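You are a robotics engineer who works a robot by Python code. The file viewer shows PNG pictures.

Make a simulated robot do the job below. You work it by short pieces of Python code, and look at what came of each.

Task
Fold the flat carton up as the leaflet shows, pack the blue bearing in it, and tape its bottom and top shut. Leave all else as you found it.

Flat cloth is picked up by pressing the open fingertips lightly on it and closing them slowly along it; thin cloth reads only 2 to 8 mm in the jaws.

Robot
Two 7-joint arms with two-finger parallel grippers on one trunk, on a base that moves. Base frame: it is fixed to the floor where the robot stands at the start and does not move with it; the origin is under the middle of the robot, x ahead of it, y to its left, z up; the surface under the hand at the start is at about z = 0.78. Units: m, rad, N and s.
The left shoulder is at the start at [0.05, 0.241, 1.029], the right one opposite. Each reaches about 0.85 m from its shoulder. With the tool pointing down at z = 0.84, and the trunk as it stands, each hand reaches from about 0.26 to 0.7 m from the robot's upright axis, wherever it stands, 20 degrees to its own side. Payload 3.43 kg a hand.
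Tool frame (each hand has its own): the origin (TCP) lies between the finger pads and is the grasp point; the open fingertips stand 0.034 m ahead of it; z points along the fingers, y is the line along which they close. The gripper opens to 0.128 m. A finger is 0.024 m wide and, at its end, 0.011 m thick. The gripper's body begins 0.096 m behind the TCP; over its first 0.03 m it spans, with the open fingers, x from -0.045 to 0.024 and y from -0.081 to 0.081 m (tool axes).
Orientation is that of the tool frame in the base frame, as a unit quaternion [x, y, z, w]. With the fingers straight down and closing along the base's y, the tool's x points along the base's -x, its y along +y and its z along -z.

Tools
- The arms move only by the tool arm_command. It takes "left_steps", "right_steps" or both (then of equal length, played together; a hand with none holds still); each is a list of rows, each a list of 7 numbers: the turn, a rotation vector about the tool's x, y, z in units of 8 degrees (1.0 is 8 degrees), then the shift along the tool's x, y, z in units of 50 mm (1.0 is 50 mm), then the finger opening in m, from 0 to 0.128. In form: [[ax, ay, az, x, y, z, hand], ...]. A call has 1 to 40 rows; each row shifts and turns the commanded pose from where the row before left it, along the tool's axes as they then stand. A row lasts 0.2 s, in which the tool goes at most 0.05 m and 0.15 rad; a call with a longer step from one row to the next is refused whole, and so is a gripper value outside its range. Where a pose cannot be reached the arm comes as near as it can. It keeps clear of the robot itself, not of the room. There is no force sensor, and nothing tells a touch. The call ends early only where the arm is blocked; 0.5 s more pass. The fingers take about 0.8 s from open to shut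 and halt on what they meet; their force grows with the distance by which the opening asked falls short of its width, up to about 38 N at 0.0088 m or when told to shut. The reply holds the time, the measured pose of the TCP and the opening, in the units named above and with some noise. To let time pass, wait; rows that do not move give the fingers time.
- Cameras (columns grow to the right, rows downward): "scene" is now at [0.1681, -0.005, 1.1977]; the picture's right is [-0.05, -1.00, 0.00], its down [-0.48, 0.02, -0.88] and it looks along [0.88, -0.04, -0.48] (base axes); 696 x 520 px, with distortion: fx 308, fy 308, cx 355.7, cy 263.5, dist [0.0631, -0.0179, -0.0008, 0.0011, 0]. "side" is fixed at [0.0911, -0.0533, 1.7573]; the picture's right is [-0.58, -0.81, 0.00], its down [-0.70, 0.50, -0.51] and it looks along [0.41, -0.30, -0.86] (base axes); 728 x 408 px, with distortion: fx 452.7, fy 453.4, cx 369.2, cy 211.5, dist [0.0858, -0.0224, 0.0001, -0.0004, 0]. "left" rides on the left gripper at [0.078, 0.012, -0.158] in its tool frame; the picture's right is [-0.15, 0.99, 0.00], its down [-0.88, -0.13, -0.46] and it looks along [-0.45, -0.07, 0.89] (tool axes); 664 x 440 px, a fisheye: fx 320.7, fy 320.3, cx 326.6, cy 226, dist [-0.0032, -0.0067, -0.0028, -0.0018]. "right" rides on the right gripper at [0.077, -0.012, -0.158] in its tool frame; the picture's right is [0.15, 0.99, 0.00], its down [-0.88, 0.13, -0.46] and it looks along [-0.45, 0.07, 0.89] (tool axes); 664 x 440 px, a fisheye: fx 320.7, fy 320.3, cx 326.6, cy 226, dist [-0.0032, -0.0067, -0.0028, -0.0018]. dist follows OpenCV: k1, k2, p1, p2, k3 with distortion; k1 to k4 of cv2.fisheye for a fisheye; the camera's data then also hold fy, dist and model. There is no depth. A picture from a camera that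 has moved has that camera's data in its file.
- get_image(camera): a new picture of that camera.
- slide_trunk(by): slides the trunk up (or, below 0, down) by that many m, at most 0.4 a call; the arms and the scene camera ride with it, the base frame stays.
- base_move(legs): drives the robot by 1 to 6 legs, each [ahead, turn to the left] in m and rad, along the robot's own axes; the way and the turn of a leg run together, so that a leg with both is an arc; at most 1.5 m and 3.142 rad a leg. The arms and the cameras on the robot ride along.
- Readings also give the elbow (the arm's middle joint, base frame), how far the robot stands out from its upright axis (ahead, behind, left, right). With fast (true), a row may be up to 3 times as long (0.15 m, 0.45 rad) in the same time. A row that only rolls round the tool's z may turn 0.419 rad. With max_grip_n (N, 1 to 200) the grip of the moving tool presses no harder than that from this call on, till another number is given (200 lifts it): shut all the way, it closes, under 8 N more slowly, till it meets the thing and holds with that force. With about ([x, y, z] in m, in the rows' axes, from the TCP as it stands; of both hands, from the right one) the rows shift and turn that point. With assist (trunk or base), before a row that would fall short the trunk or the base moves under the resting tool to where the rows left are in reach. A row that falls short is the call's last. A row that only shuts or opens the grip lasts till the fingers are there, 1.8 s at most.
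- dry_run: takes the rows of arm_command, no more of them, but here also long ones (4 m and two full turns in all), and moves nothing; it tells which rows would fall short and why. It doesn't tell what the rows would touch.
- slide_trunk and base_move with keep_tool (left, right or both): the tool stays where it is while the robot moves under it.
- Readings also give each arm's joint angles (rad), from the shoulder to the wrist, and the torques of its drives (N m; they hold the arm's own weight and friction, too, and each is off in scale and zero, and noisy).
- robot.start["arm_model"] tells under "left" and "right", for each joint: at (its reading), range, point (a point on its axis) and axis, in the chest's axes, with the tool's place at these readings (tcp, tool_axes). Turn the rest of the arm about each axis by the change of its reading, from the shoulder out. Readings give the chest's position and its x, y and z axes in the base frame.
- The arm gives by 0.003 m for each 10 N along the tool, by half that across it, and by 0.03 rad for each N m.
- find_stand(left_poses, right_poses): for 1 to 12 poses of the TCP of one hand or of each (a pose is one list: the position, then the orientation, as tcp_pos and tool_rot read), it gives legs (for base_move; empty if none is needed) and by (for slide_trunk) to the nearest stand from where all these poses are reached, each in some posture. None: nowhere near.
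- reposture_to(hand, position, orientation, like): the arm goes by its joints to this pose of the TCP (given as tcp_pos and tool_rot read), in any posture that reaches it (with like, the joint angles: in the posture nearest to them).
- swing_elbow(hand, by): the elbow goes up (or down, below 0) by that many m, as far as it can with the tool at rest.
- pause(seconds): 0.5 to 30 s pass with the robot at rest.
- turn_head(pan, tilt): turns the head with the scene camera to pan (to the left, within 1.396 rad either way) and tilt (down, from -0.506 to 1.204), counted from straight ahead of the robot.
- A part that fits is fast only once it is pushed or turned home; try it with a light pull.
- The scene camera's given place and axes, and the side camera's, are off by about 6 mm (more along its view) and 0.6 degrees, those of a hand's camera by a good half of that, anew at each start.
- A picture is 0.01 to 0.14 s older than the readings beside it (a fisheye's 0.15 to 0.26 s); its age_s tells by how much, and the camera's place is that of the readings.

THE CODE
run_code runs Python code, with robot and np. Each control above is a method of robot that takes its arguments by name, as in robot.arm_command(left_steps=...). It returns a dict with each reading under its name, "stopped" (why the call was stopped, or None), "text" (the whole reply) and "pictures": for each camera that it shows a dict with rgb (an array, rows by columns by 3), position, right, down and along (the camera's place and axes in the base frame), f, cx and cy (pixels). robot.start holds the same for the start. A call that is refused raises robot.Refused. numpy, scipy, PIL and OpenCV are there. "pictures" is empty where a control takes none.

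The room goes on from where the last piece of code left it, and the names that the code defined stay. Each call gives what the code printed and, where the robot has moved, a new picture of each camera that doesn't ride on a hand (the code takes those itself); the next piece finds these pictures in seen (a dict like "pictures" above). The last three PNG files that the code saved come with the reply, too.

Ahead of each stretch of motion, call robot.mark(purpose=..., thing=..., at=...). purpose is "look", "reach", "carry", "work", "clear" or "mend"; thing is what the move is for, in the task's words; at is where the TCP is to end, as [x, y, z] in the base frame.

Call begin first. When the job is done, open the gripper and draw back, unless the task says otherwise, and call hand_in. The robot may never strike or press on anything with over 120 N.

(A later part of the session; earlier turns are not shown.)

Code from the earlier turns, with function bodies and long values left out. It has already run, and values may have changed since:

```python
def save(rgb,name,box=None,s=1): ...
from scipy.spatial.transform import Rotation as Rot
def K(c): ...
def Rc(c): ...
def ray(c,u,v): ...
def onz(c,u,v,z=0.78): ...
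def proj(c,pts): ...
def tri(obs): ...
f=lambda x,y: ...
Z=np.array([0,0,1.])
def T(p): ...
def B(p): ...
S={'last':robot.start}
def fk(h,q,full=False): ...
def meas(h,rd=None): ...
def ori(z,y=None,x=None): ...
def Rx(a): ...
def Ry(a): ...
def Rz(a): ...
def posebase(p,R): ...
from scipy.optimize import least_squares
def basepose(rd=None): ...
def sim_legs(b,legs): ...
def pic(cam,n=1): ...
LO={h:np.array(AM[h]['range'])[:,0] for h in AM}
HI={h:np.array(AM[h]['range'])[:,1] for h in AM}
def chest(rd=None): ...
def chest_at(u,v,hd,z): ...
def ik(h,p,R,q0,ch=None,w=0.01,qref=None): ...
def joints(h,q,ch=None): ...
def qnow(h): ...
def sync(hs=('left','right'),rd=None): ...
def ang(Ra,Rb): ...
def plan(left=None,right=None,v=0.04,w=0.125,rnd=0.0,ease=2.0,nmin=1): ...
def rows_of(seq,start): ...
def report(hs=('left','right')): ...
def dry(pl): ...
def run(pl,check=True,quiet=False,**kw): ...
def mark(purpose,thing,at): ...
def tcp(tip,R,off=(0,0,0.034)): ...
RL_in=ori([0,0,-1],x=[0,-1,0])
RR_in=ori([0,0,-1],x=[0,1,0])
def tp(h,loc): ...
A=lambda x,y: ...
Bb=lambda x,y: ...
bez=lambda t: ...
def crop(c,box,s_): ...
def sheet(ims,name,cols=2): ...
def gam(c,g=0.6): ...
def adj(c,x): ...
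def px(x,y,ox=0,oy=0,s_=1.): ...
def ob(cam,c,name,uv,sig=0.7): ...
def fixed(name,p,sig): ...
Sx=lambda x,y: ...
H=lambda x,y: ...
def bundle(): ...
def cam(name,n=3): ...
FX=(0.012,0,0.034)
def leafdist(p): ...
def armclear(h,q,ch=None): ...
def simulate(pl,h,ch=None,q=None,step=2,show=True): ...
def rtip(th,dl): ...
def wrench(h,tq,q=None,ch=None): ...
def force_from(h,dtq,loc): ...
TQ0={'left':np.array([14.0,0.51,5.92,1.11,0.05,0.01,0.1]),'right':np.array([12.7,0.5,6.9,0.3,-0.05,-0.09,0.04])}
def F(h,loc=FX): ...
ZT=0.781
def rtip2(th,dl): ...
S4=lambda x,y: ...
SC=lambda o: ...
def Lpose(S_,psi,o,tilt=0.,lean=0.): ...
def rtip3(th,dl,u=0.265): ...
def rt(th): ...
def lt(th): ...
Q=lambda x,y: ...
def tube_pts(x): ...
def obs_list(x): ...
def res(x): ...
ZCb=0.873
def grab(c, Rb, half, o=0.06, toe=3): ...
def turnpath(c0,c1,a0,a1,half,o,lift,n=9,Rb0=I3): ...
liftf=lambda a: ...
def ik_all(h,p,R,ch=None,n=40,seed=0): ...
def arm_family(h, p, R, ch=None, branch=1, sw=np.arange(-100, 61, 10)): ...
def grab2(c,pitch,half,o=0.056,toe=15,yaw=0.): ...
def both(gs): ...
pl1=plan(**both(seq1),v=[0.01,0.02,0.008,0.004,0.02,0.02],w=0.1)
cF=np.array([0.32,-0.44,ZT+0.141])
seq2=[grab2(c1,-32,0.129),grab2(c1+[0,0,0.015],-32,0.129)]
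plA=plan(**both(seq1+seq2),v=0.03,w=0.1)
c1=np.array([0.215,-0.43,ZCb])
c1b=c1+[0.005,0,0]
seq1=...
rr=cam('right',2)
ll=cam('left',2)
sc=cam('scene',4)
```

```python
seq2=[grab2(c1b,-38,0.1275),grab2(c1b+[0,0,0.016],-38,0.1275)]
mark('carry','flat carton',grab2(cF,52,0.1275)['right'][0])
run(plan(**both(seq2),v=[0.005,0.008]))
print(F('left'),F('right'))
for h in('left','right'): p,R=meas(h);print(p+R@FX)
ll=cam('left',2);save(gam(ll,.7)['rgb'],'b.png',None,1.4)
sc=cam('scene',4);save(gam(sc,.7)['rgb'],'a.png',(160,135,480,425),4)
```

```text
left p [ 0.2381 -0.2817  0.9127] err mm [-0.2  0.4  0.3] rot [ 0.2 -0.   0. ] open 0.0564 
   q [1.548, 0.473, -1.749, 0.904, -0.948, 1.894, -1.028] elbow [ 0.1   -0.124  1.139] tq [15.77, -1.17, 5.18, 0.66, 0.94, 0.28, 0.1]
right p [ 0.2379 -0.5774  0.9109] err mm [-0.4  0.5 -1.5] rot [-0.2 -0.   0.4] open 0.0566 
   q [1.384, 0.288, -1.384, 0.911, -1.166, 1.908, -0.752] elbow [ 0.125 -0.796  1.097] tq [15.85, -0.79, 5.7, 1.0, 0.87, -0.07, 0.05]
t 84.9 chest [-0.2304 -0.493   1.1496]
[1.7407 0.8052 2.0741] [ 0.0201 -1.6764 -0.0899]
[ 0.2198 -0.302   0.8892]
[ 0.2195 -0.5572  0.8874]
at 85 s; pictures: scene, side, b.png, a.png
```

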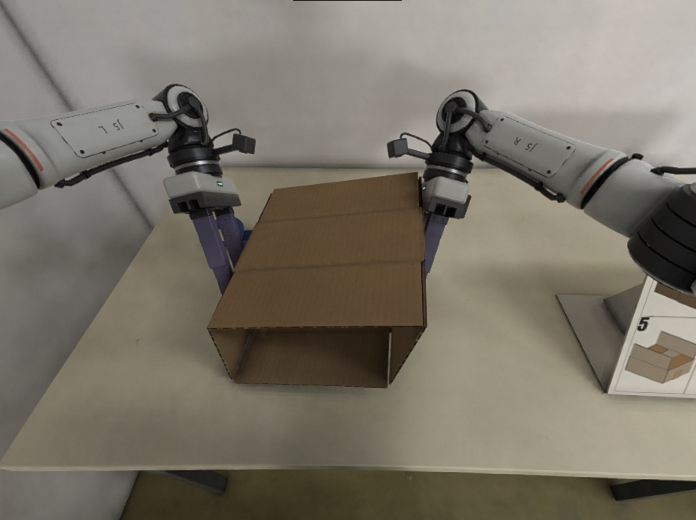

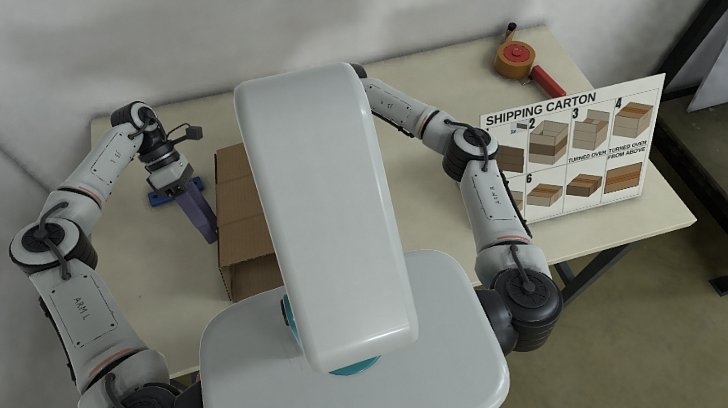

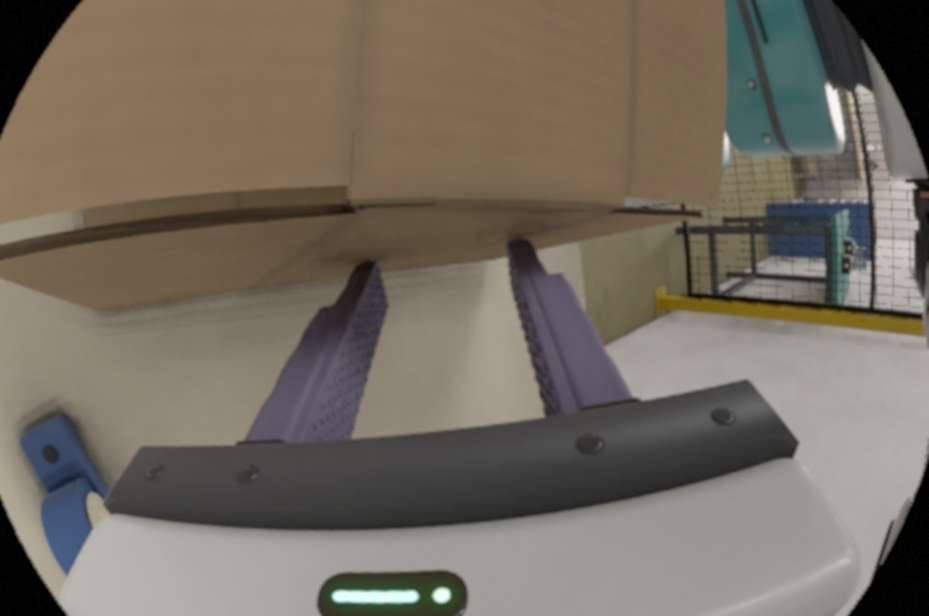

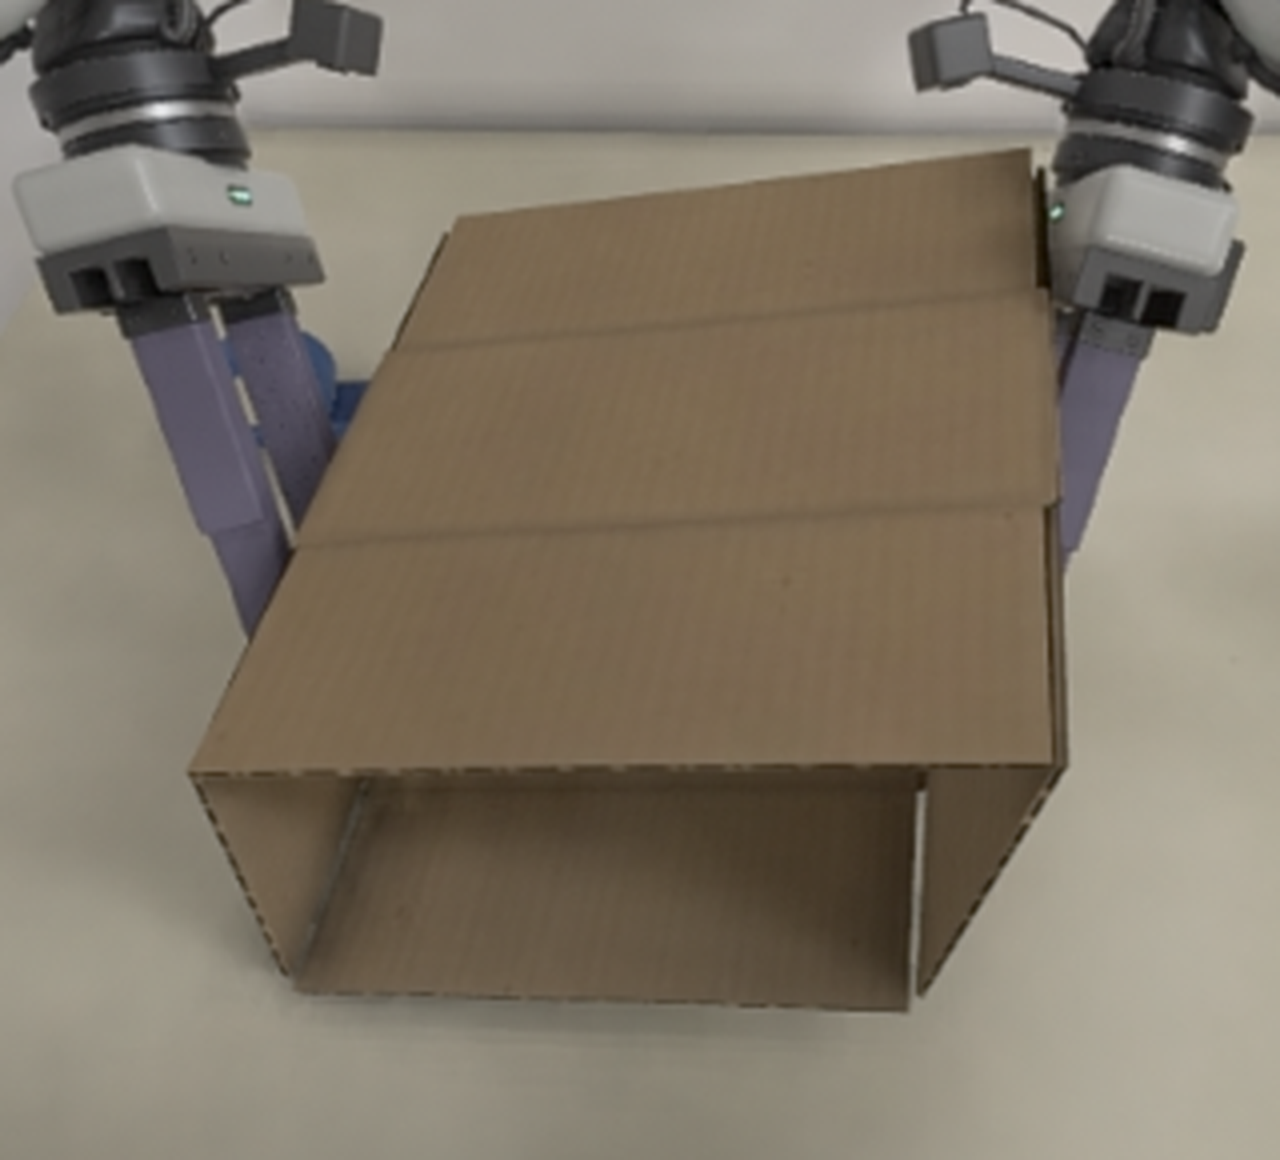

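```python
Q=lambda x,y:px(x,y,160,135,4)
def tube_fit(obs,x0,free=(0,1,2,3,4,5,6),show=True):
    # obs: (cam, (a,b,d) in halves: a in +-1 wall ends, +-2 flap ends; b,d in +-1), pixel
    x0=np.array(x0,float);free=list(free)
    def full(y): x=x0.copy();x[free]=y;return x
    def P3(x,k):
        pt,L,W,Hh,Fl=tube_pts(x);a,b,d=k
        return pt(np.sign(a)*(Hh/2+(Fl if abs(a)==2 else 0)),b*(L/2-(0.005 if abs(a)==2 else 0.001)),d*W/2)
    o=least_squares(lambda y:np.concatenate([proj(c,B(P3(full(y),k)))[0]-uv for c,k,uv in obs]),x0[free],loss='soft_l1');x=full(o.x)
    if show: print('c',x[:3],'rot',np.rad2deg(x[3:6]),'shear',np.rad2deg(x[6]),'dims',x[7:],'res',np.round(o.fun,1))
    return x
obs=[(sc,(-2,1,1),Q(192,771)),(sc,(-2,-1,1),Q(1054,764)),(sc,(2,1,1),Q(458,217)),(sc,(2,-1,1),Q(1030,149)),(sc,(-1,1,1),Q(292,548)),(sc,(1,1,1),Q(392,351)),(sc,(-1,-1,1),Q(1057,502)),(sc,(1,-1,1),Q(1046,290)),(sc,(-2,1,-1),Q(297,993)),(sc,(-2,-1,-1),Q(909,1011)),
 (ll,(1,1,1),px(349,203,0,0,1.4)),(ll,(-1,1,1),px(628,208,0,0,1.4)),(ll,(2,1,-1),px(100,311,0,0,1.4))]
x=tube_fit(obs,[0.22,-0.43,0.885,0,0,0,0,0.262,0.186,0.104,0.089],free=range(11))
x=tube_fit(obs,[0.22,-0.43,0.885,0,0,0,0,0.262,0.186,0.104,0.089])
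def inbox(x,p):
    q=Rot.from_rotvec(x[3:6]).inv().apply(p-x[:3]);d=q[2]/np.cos(x[6]);return np.array([q[0],q[1]-d*np.sin(x[6]),d])
for h in('left','right'):
    p,R=meas(h)
    for y in(-0.033,0.033): print(h,inbox(x,p+R@[0.012,y,0.034]))
```

```text
c [ 0.2276 -0.432   0.9007] rot [-11.2719   0.4059  -4.8831] shear -19.5039303173428 dims [0.2604 0.1851 0.1061 0.0876] res [ 0.5  0.4  0.8 -0.2 -0.2 -0.8 -0.3  0.3 -0.1 -0.4 -0.9 -1.8  0.2  1.3 -0.  -1.  -2.   0.1 -2.  -0.1  0.1  0.4 -0.6 -0.5  0.1 -2.4]
c [ 0.228  -0.4323  0.8999] rot [-11.2389   0.5534  -4.9054] shear -19.618405509682752 dims [0.262 0.186 0.104 0.089] res [ 0.4  0.2  2.1 -0.4  0.  -0.8  0.5  0.3  0.3 -1.2 -1.  -1.3  1.3  0.4  0.9 -0.5 -2.4  0.4 -1.5  0.3  0.5  1.2 -2.8 -0.1 -0.1 -1.6]
left [ 0.0066  0.1333 -0.0051]
left [-0.0453  0.1347  0.0362]
right [-0.0237 -0.1327 -0.0183]
right [ 0.0282 -0.1341 -0.0596]
at 85 s; pictures: none, as the robot has not moved
```

```python
obs0=[(sc,(-2,1,1),Q(240,795)),(sc,(-2,-1,1),Q(1094,793)),(sc,(2,1,1),Q(428,229)),(sc,(2,-1,1),Q(994,221)),(sc,(-1,1,1),Q(304,566)),(sc,(1,1,1),Q(378,364)),(sc,(-1,-1,1),Q(1063,562)),(sc,(1,-1,1),Q(1025,358)),(sc,(-2,1,-1),Q(298,1015)),(sc,(-2,-1,-1),Q(922,1015))]
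x0_=tube_fit(obs0,[0.22,-0.43,0.875,0,0,0,0,0.2605,0.185,0.105,0.088])
g=grab2(c1b,-38,0.136)
for h in('left','right'):
    p,R,_=g[h]
    for loc in([0.012,-0.033,0.034],[0.012,0.033,0.034],[0.024,-0.081,-0.096],[0.024,0.081,-0.096]): print(h,loc,inbox(x0_,p+R@loc),'now',inbox(x,meas(h)[0]+meas(h)[1]@loc))
rr=cam('right',2);save(gam(rr,.7)['rgb'],'c.png',None,1.6)
```

```text
c [ 0.232  -0.4318  0.876 ] rot [-1.2712  0.0658  0.5081] shear -12.08210199193755 dims [0.2605 0.185  0.105  0.088 ] res [ 0.1  0.5 -0.5  0.2  0.4 -0.2 -0.3  0.4  0.8 -0.3 -0.3 -0.9 -0.1 -0.4  0.1 -0.7  0.2  0.8 -0.3  0.3]
left [0.012, -0.033, 0.034] [ 0.0152  0.1339 -0.0207] now [ 0.0066  0.1333 -0.0051]
left [0.012, 0.033, 0.034] [-0.0368  0.1421  0.0208] now [-0.0453  0.1347  0.0362]
left [0.024, -0.081, -0.096] [0.1324 0.1688 0.0534] now [0.1211 0.1778 0.0766]
left [0.024, 0.081, -0.096] [0.0046 0.189  0.1552] now [-0.0062  0.1813  0.1779]
right [0.012, -0.033, 0.034] [-0.0393 -0.1311  0.0146] now [-0.0237 -0.1327 -0.0183]
right [0.012, 0.033, 0.034] [ 0.0128 -0.1393 -0.0269] now [ 0.0282 -0.1341 -0.0596]
right [0.024, -0.081, -0.096] [ 0.0018 -0.1285  0.148 ] now [ 0.0193 -0.1309  0.1145]
right [0.024, 0.081, -0.096] [ 0.1296 -0.1487  0.0462] now [ 0.1466 -0.1343  0.0133]
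at 85 s; pictures: c.png
```

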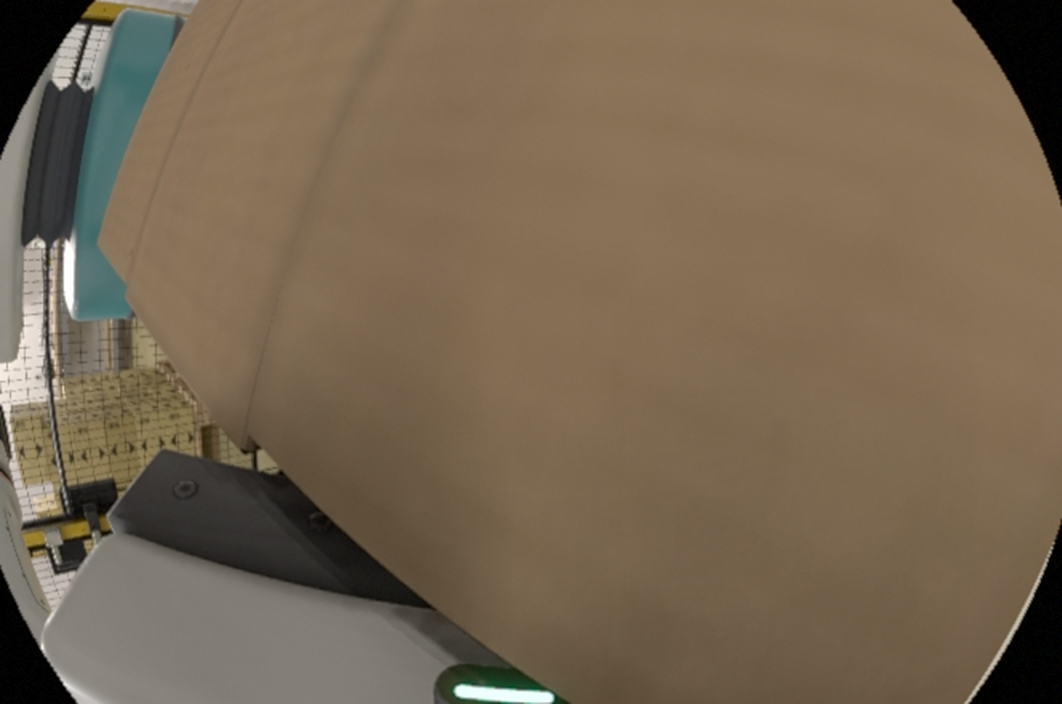

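```python
pt,*_=tube_pts(x);print('left bottom',pt(0,0.131,-0.093),'right top',pt(0,-0.131,0.093),'right bottom',pt(0,-0.131,-0.093))
def flatseq(p0,cg,cF,half=0.130,toe=2.5,off=(-0.006,0,0.026),n=9):
    out=[]
    for s_ in np.linspace(0,1,n+1):
        a=90*s_;c=np.array(cg)+(np.array(cF)-cg)*s_;c[2]=liftf(a);out.append(grab2(c+Ry(-a)@np.array(off),p0+a,half,toe=toe))
    out.append(grab2(np.array(cF)+Ry(-90)@np.array(off),p0+90,half,toe=toe));return out
for p0 in(-30,-34,-38):
    for cFv in([0.33,-0.45,ZT+0.141],[0.38,-0.45,ZT+0.141]):
        sq=flatseq(p0,[0.23,-0.44,0.874],cFv);print(p0,cFv,dry(plan(**both(sq),v=0.03,w=0.1))[:330])
```

```text
left bottom [ 0.2401 -0.2908  0.7823] right top [ 0.216  -0.5738  1.0175] right bottom [ 0.2181 -0.5468  0.8335]
-30 [0.33, -0.45, 0.922] left hand would fall short: row 21 (row 21: joint 3, 5 at its end (1 is at the shoulder); short by 0.013 m and 0.017 rad; another posture of the arm reaches the last pose; with assist the robot looks for a place from which the rows are in reach)
-30 [0.38, -0.45, 0.922] left hand would fall short: row 21 (row 21: joint 5 at its end (1 is at the shoulder); short by 0.006 m and 0.0 rad; another posture of the arm reaches the last pose; with assist the robot looks for a place from which the rows are in reach)
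-34 [0.33, -0.45, 0.922] every row is in reach
-34 [0.38, -0.45, 0.922] every row is in reach
-38 [0.33, -0.45, 0.922] every row is in reach
-38 [0.38, -0.45, 0.922] every row is in reach
at 85 s; pictures: scene, side
```

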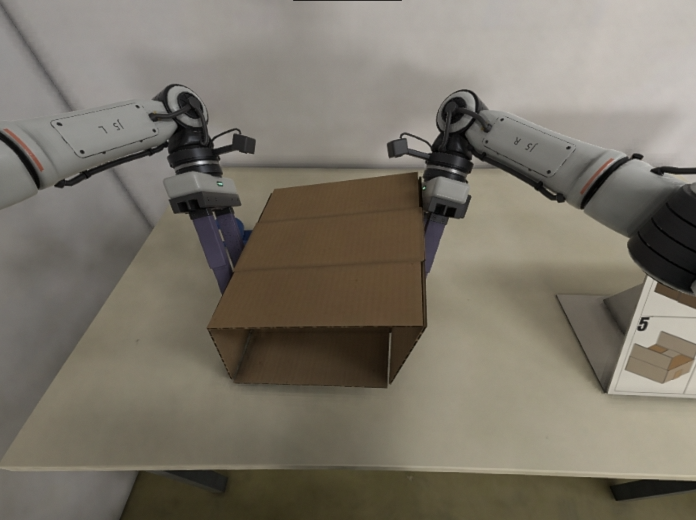

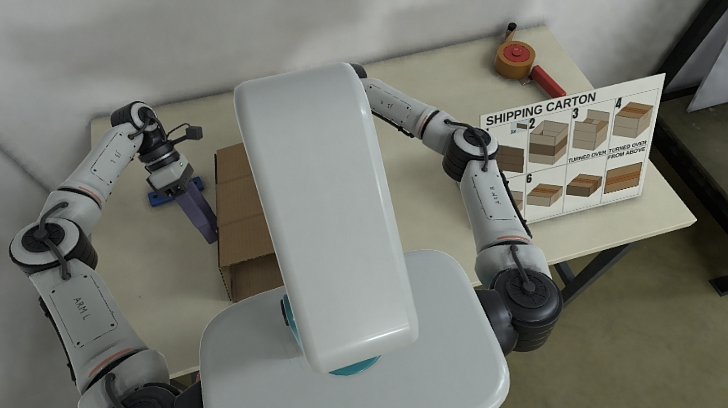

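```python
def hand(h,tip,pitch,toe,o=0.056,yaw=0.):
    R=Rz(yaw)@Ry(-pitch)@(Rx(-toe)@RL_in if h=='left' else Rx(toe)@RR_in);return (tcp(tip,R,FX),R,o)
right=[hand('right',[0.218,-0.572,0.875],-37,11),hand('right',[0.216,-0.592,0.885],-36,6),hand('right',[0.215,-0.606,0.902],-35,2.5),hand('right',[0.217,-0.58,0.906],-35,2.5),hand('right',[0.22,-0.556,0.908],-35,2.5)]
left=[hand('left',[0.222,-0.298,0.875],-37,15),hand('left',[0.226,-0.296,0.855],-36,15),hand('left',[0.228,-0.294,0.838],-35,15),hand('left',[0.228,-0.293,0.838],-35,15),hand('left',[0.228,-0.292,0.838],-35,15)]
mark('mend','flat carton',right[-1][0])
run(plan(left=left[:3],right=right[:3],v=0.01,w=0.06))
sc=cam('scene',4);save(gam(sc,.7)['rgb'],'a.png',(160,135,500,425),4)
```

```text
left p [ 0.2442 -0.2736  0.8646] err mm [-0.9 -0.   2.2] rot [ 0.1  0.1 -0. ] open 0.0564 
   q [1.48, 0.476, -1.763, 0.883, -1.007, 1.796, -1.103] elbow [ 0.096 -0.122  1.119] tq [15.47, 0.58, 4.35, 0.89, 0.5, 0.4, 0.15]
right p [ 0.2343 -0.6199  0.9289] err mm [ 0.1 -0.5 -0.5] rot [-0.2  0.   0.2] open 0.0566 
   q [1.583, 0.314, -1.7, 0.993, -1.056, 1.913, -0.812] elbow [ 0.129 -0.805  1.147] tq [15.04, -1.29, 5.66, -1.07, 0.43, 0.47, -0.08]
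t 86.9 chest [-0.2301 -0.493   1.1482]
at 87 s; pictures: scene, side, a.png
```

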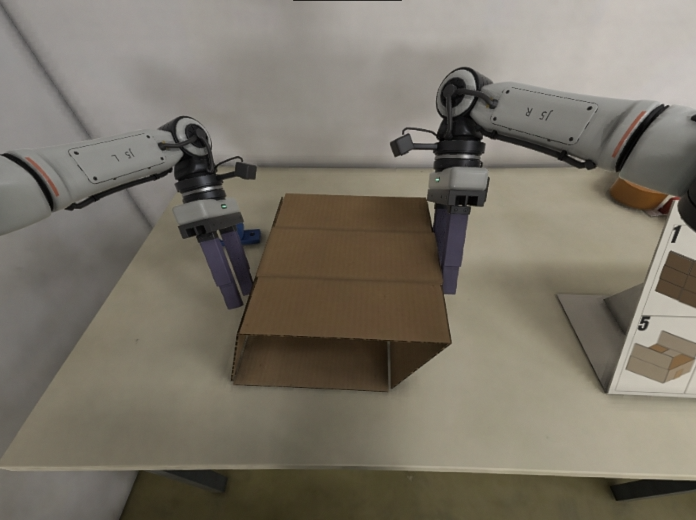

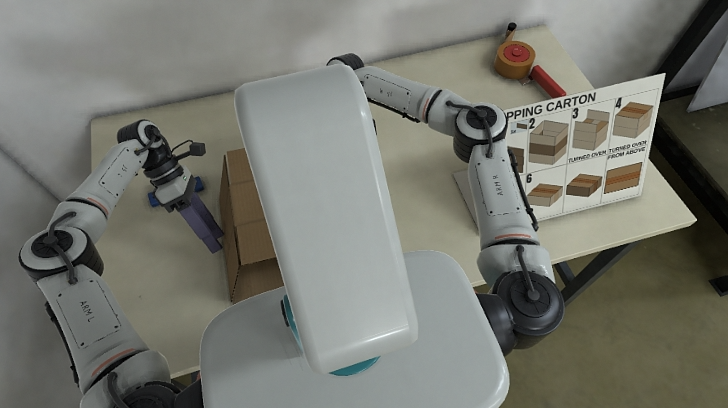

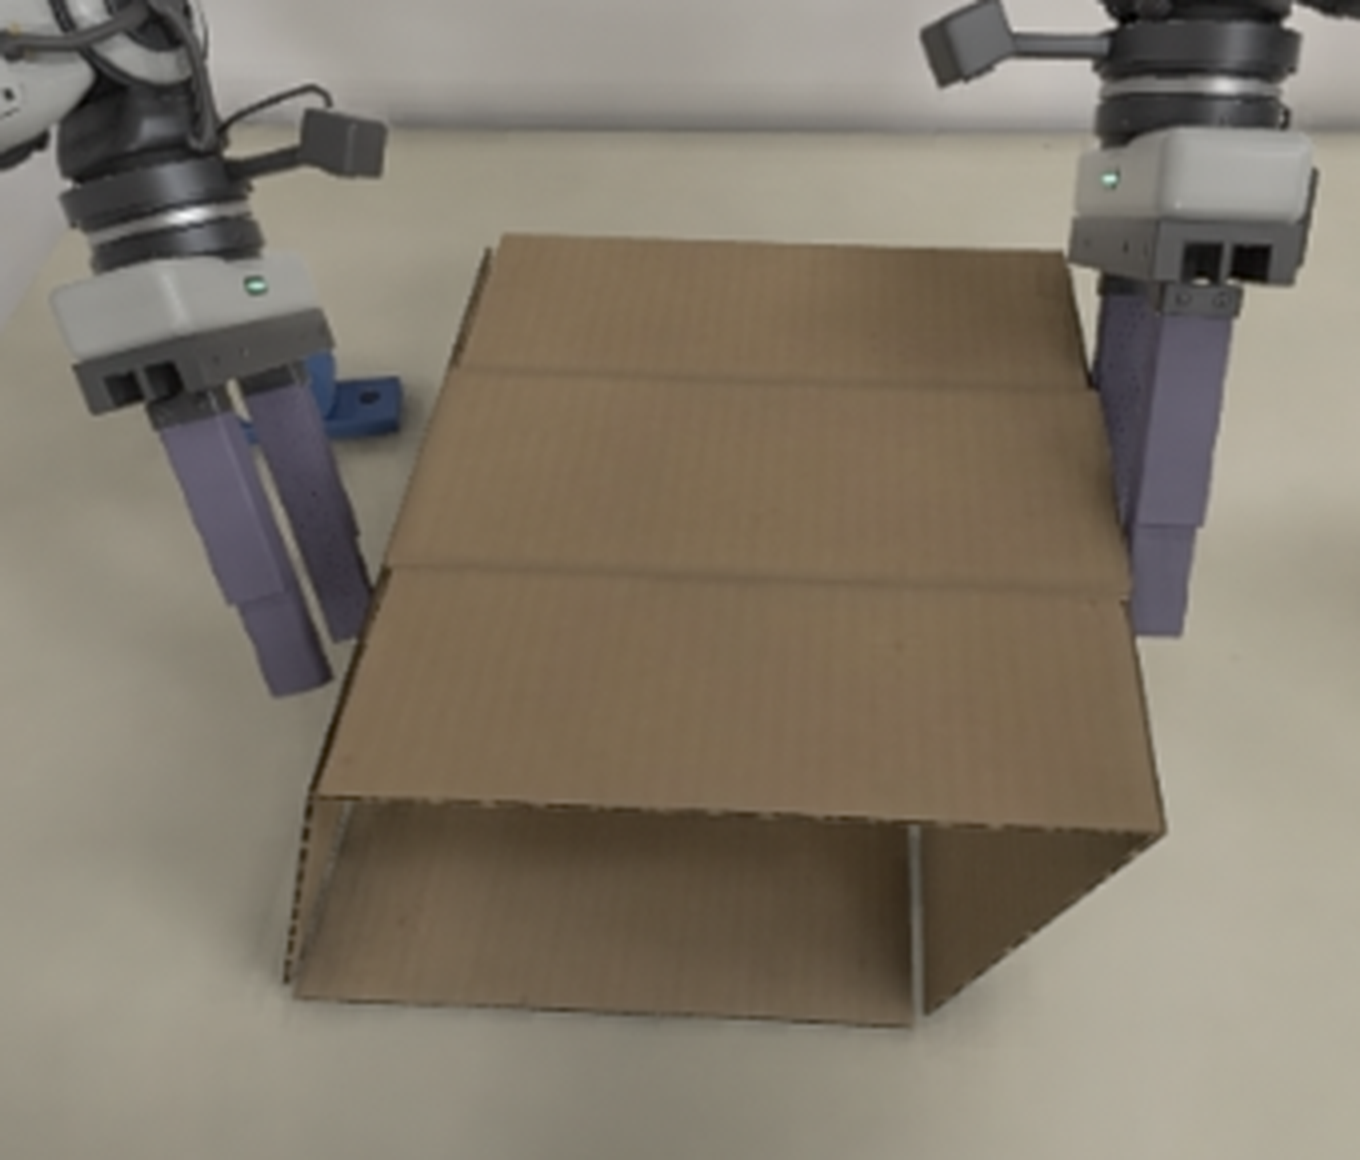

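```python
obs0=[(sc,(-2,1,1),Q(317,795)),(sc,(-2,-1,1),Q(1164,830)),(sc,(2,1,1),Q(503,234)),(sc,(2,-1,1),Q(1062,252)),(sc,(-1,1,1),Q(384,567)),(sc,(1,1,1),Q(452,369)),(sc,(-1,-1,1),Q(1129,597)),(sc,(1,-1,1),Q(1098,392)),(sc,(-2,1,-1),Q(294,997)),(sc,(-2,-1,-1),Q(912,1027))]
DIM=[0.2605,0.185,0.105,0.088]
x=tube_fit(obs0,[0.22,-0.43,0.875,0,0,0,0]+DIM)
uc=x[0]
right=[hand('right',[uc-0.008,-0.58,0.906],-35,2.5),hand('right',[uc-0.008,-0.555,0.908],-35,2.5),hand('right',[uc-0.008,-0.556,0.908],-35,2.5),hand('right',[uc-0.008,-0.556,0.908],-35,2.5)]
left=[hand('left',[0.228,-0.293,0.838],-35,15),hand('left',[0.228,-0.292,0.838],-35,15),hand('left',[uc-0.004,-0.286,0.88],-35,9),hand('left',[uc-0.008,-0.286,0.908],-35,2.5)]
run(plan(left=left,right=right,v=[0.012,0.012,0.02,0.015],w=0.06))
TQ0['left']=np.array(S['last']['left_joint torques']);TQ0['right']=np.array(S['last']['right_joint torques'])
sc=cam('scene',4);save(gam(sc,.7)['rgb'],'a.png',(160,135,500,425),4)
```

```text
c [ 0.2321 -0.4459  0.8697] rot [ 0.0419 -0.0342 -1.7076] shear -18.581884980670388 dims [0.2605 0.185  0.105  0.088 ] res [ 0.9  0.  -1.2  0.6  0.3 -0.   0.1 -0.1  0.2 -0.1  0.1 -1.1  0.3 -0.2 -0.9 -1.2 -0.   1.2 -0.2  0.6]
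left p [ 0.2454 -0.2725  0.937 ] err mm [2.  0.1 1.6] rot [-0.  -0.4  0.3] open 0.0564 
   q [1.665, 0.401, -1.864, 0.929, -1.018, 1.934, -1.04] elbow [ 0.106 -0.14   1.172] tq [15.64, -0.49, 4.09, -0.56, 0.38, 0.64, 0.07]
right p [ 0.2422 -0.5695  0.9347] err mm [-1.1 -0.1 -0.7] rot [-0.1  0.3  0.2] open 0.0566 
   q [1.576, 0.147, -1.684, 0.822, -1.052, 1.932, -0.806] elbow [ 0.136 -0.755  1.148] tq [15.62, -0.53, 5.07, -0.69, 0.54, 0.37, 0.01]
t 90.1 chest [-0.2297 -0.4938  1.1487]
at 90 s; pictures: scene, side, a.png
```

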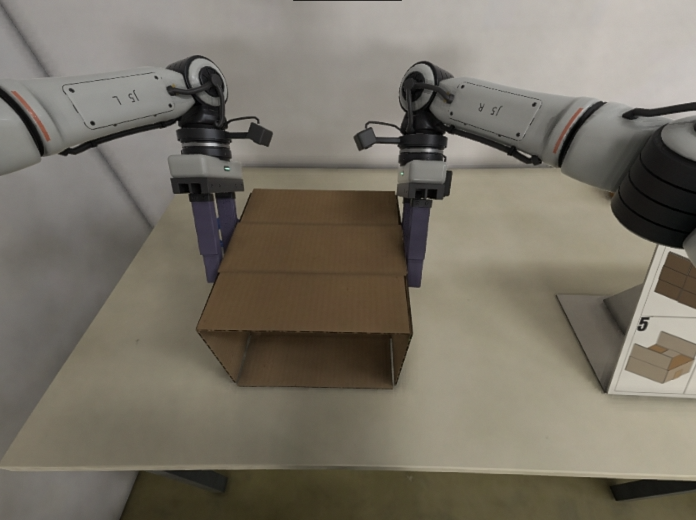

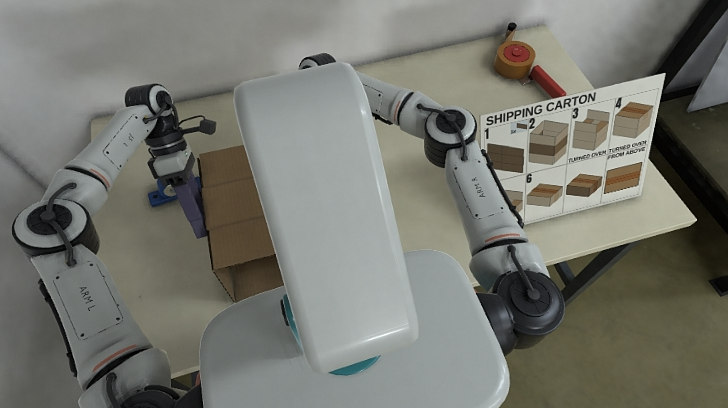

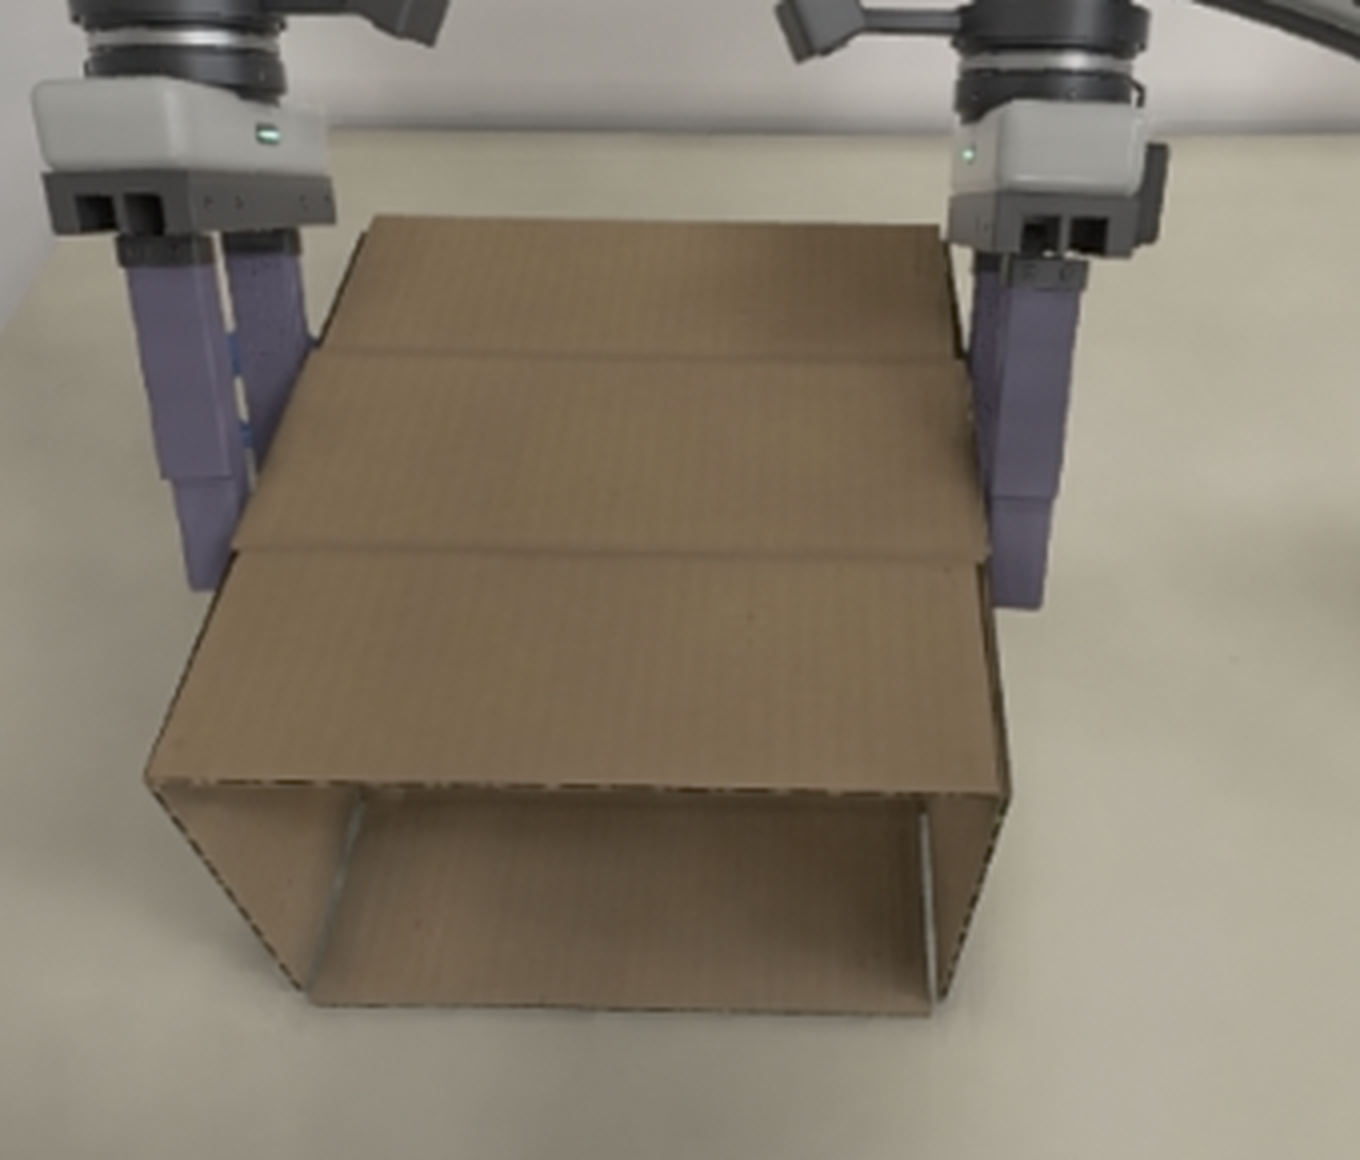

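```python
obs0=[(sc,(-2,1,1),Q(150,777)),(sc,(-2,-1,1),Q(1000,791)),(sc,(2,1,1),Q(376,216)),(sc,(2,-1,1),Q(939,227)),(sc,(-1,1,1),Q(228,549)),(sc,(1,1,1),Q(313,349)),(sc,(-1,-1,1),Q(988,556)),(sc,(1,-1,1),Q(966,361)),(sc,(-2,1,-1),Q(313,1005)),(sc,(-2,-1,-1),Q(931,1016))]
x=tube_fit(obs0,[0.22,-0.43,0.875,0,0,0,0]+DIM)
cg=np.array([uc,-0.4215,0.875]);off=np.array([-0.008,0,0.033]);HALF=0.1285
sq=[grab2(cg+off,-35,HALF,toe=2.5),grab2(cg+off+[0,0,0.015],-35,HALF,toe=2.5)]
cF=np.array([0.33,-0.45,ZT+0.141])
mark('carry','flat carton',grab2(cF,55,HALF)['right'][0])
run(plan(**both(sq),v=[0.004,0.008]))
print(F('left'),F('right'))
for h in('left','right'): p,R=meas(h);print(p+R@FX)
sc=cam('scene',4);save(gam(sc,.7)['rgb'],'a.png',(160,135,500,425),4)
```

```text
c [ 0.2348 -0.4224  0.8748] rot [ 0.1298  0.1966 -0.009 ] shear -1.0332342253614157 dims [0.2605 0.185  0.105  0.088 ] res [-0.   0.2  0.1 -0.1  0.1 -0.1 -0.1 -0.4  1.  -0.3  0.4 -0.8 -0.5  1.1 -0.9 -0.9 -0.   0.7  0.   0.4]
left p [ 0.2439 -0.2761  0.9506] err mm [0.5 3.5 0.2] rot [ 0.9 -0.3 -0.3] open 0.0561 
   q [1.703, 0.389, -1.89, 0.935, -0.991, 1.948, -1.026] elbow [ 0.106 -0.147  1.184] tq [16.84, -3.77, 7.08, 0.84, 2.72, -0.87, 0.21]
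right p [ 0.2429 -0.5662  0.9483] err mm [-0.4 -2.7 -2.1] rot [-0.6  0.3  0.5] open 0.0566 
   q [1.597, 0.134, -1.676, 0.808, -1.049, 1.963, -0.799] elbow [ 0.133 -0.748  1.154] tq [15.85, -4.77, 7.04, -0.05, 2.26, -1.42, 0.11]
t 91.8 chest [-0.2296 -0.4939  1.1486]
[ 0.533  -9.6974  2.4128] [ 0.1284  9.9835 -0.0881]
[ 0.2247 -0.289   0.9229]
[ 0.2235 -0.5532  0.9208]
at 92 s; pictures: scene, side, a.png
```

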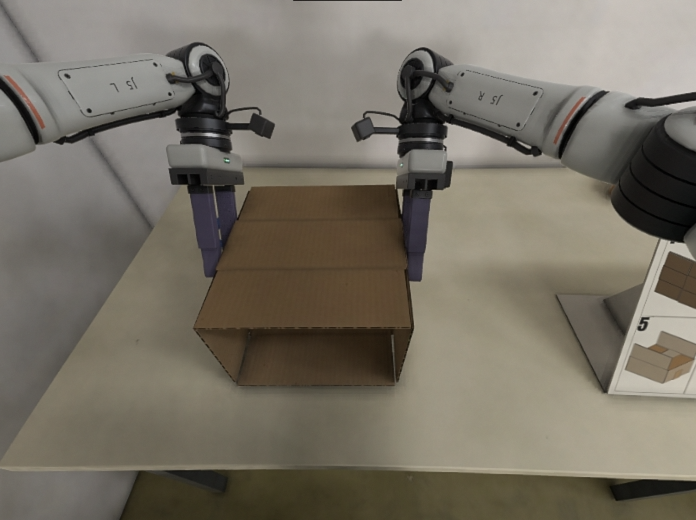

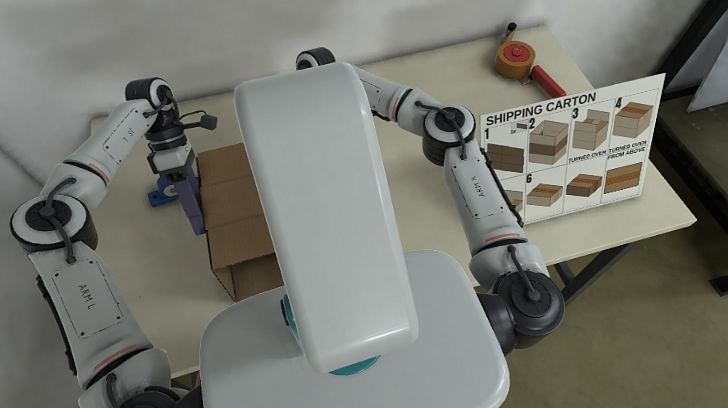

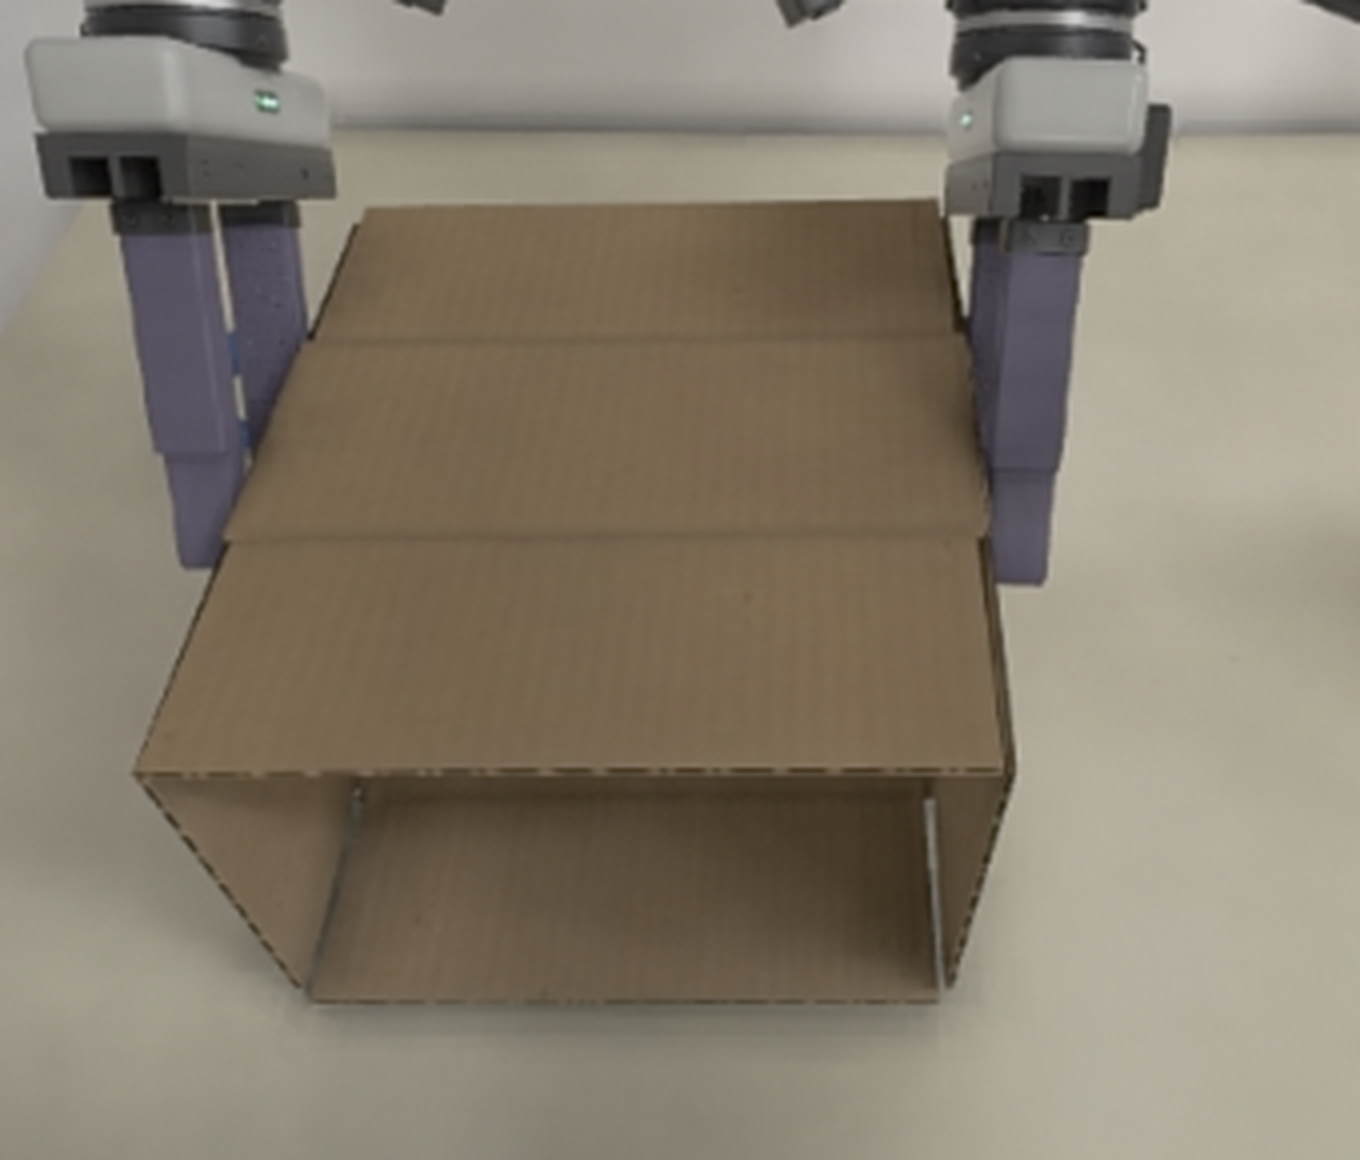

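```python
obs0=[(sc,(-2,1,1),Q(137,771)),(sc,(-2,-1,1),Q(1004,769)),(sc,(2,1,1),Q(366,209)),(sc,(2,-1,1),Q(937,200)),(sc,(-1,1,1),Q(222,540)),(sc,(1,1,1),Q(308,342)),(sc,(-1,-1,1),Q(991,534)),(sc,(1,-1,1),Q(966,334)),(sc,(-2,1,-1),Q(311,1002)),(sc,(-2,-1,-1),Q(938,1002))]
x=tube_fit(obs0,[0.22,-0.43,0.885,0,0,0,0]+DIM)
liftf=lambda a:ZT+0.093*np.cos(np.deg2rad(a))+0.141*np.sin(np.deg2rad(a))+0.015+0.012*np.sin(np.deg2rad(2*a))
sq=flatseq(-35,cg,cF,half=HALF,off=off)[1:-1]
pl=plan(**both(sq),v=0.025,w=0.1,rnd=0.5);print(len(pl['left']))
run(pl)
sc=cam('scene',4);save(gam(sc,.7)['rgb'],'a.png',(160,85,500,375),4)
```

```text
c [ 0.2343 -0.4223  0.8839] rot [-1.6858  0.1842  0.2057] shear -2.2654040137139875 dims [0.2605 0.185  0.105  0.088 ] res [ 0.6  0.2  0.  -0.2  0.7 -0.6  0.1 -0.   0.3  0.1 -0.3 -1.1 -0.7  0.3 -0.8 -0.7  0.2  0.9 -0.2  0.9]
18
left p [ 0.2685 -0.3075  0.9488] err mm [-1.1  0.5  0.6] rot [ 0.1 -0.5  0. ] open 0.0568 
   q [1.77, 0.885, -2.066, 2.351, -2.752, 1.241, 0.209] elbow [ 0.019 -0.017  1.182] tq [9.71, -0.95, 5.08, 1.21, -0.79, 0.28, 0.14]
right p [ 0.2711 -0.5915  0.9453] err mm [ 1.5  0.4 -2.9] rot [-0.3  0.1  0.1] open 0.0566 
   q [1.738, 0.579, -2.004, 2.271, -2.653, 1.431, 0.356] elbow [ 0.097 -0.884  1.187] tq [11.61, -0.66, 6.39, -0.19, -0.81, 0.2, -0.03]
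t 95.8 chest [-0.2293 -0.4929  1.1511]
at 96 s; pictures: scene, side, a.png
```

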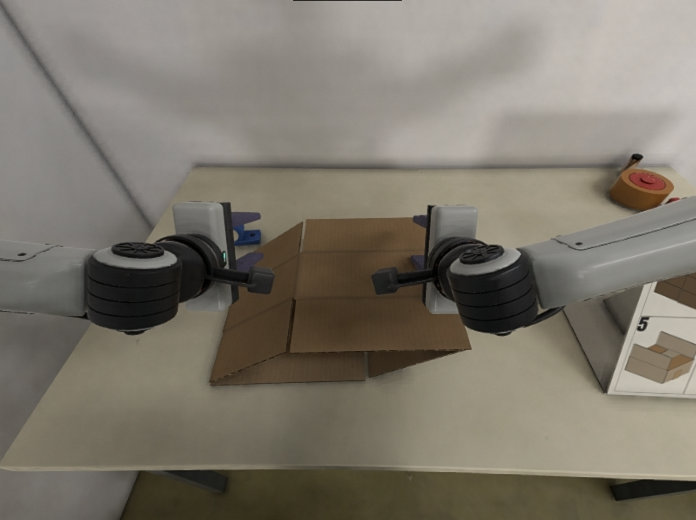

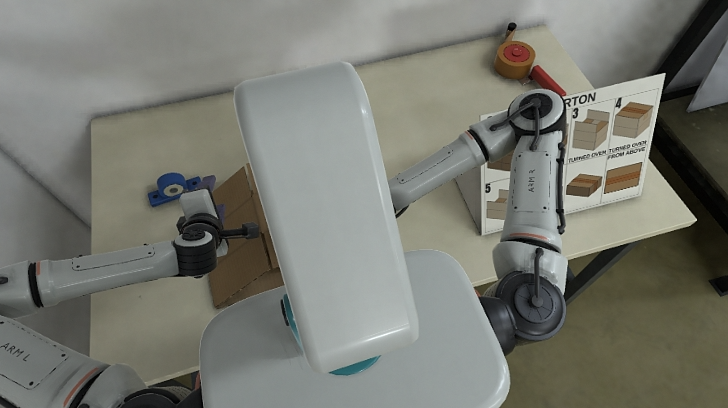

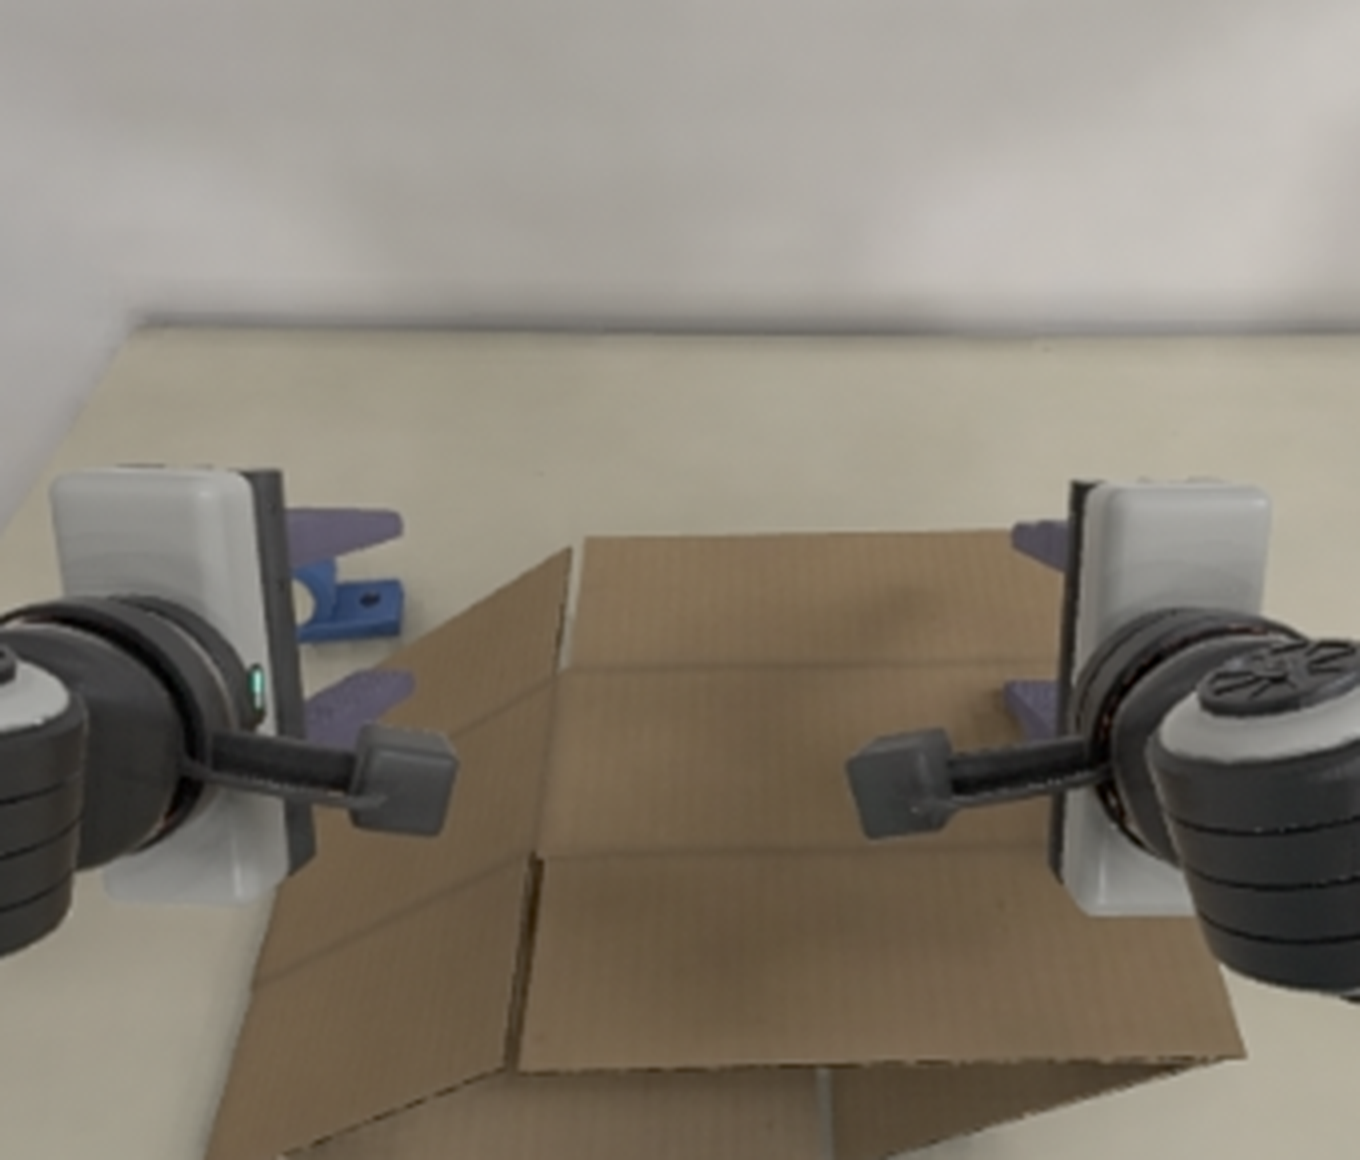

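```python
save(gam(sc,.7)['rgb'],'a.png',(190,200,500,400),4.5)
ll=cam('left',3);rr=cam('right',3)
save(gam(ll,.7)['rgb'],'b.png',None,1.5);save(gam(rr,.7)['rgb'],'c.png',None,1.5)
```

```text
at 96 s; pictures: a.png, b.png, c.png
```

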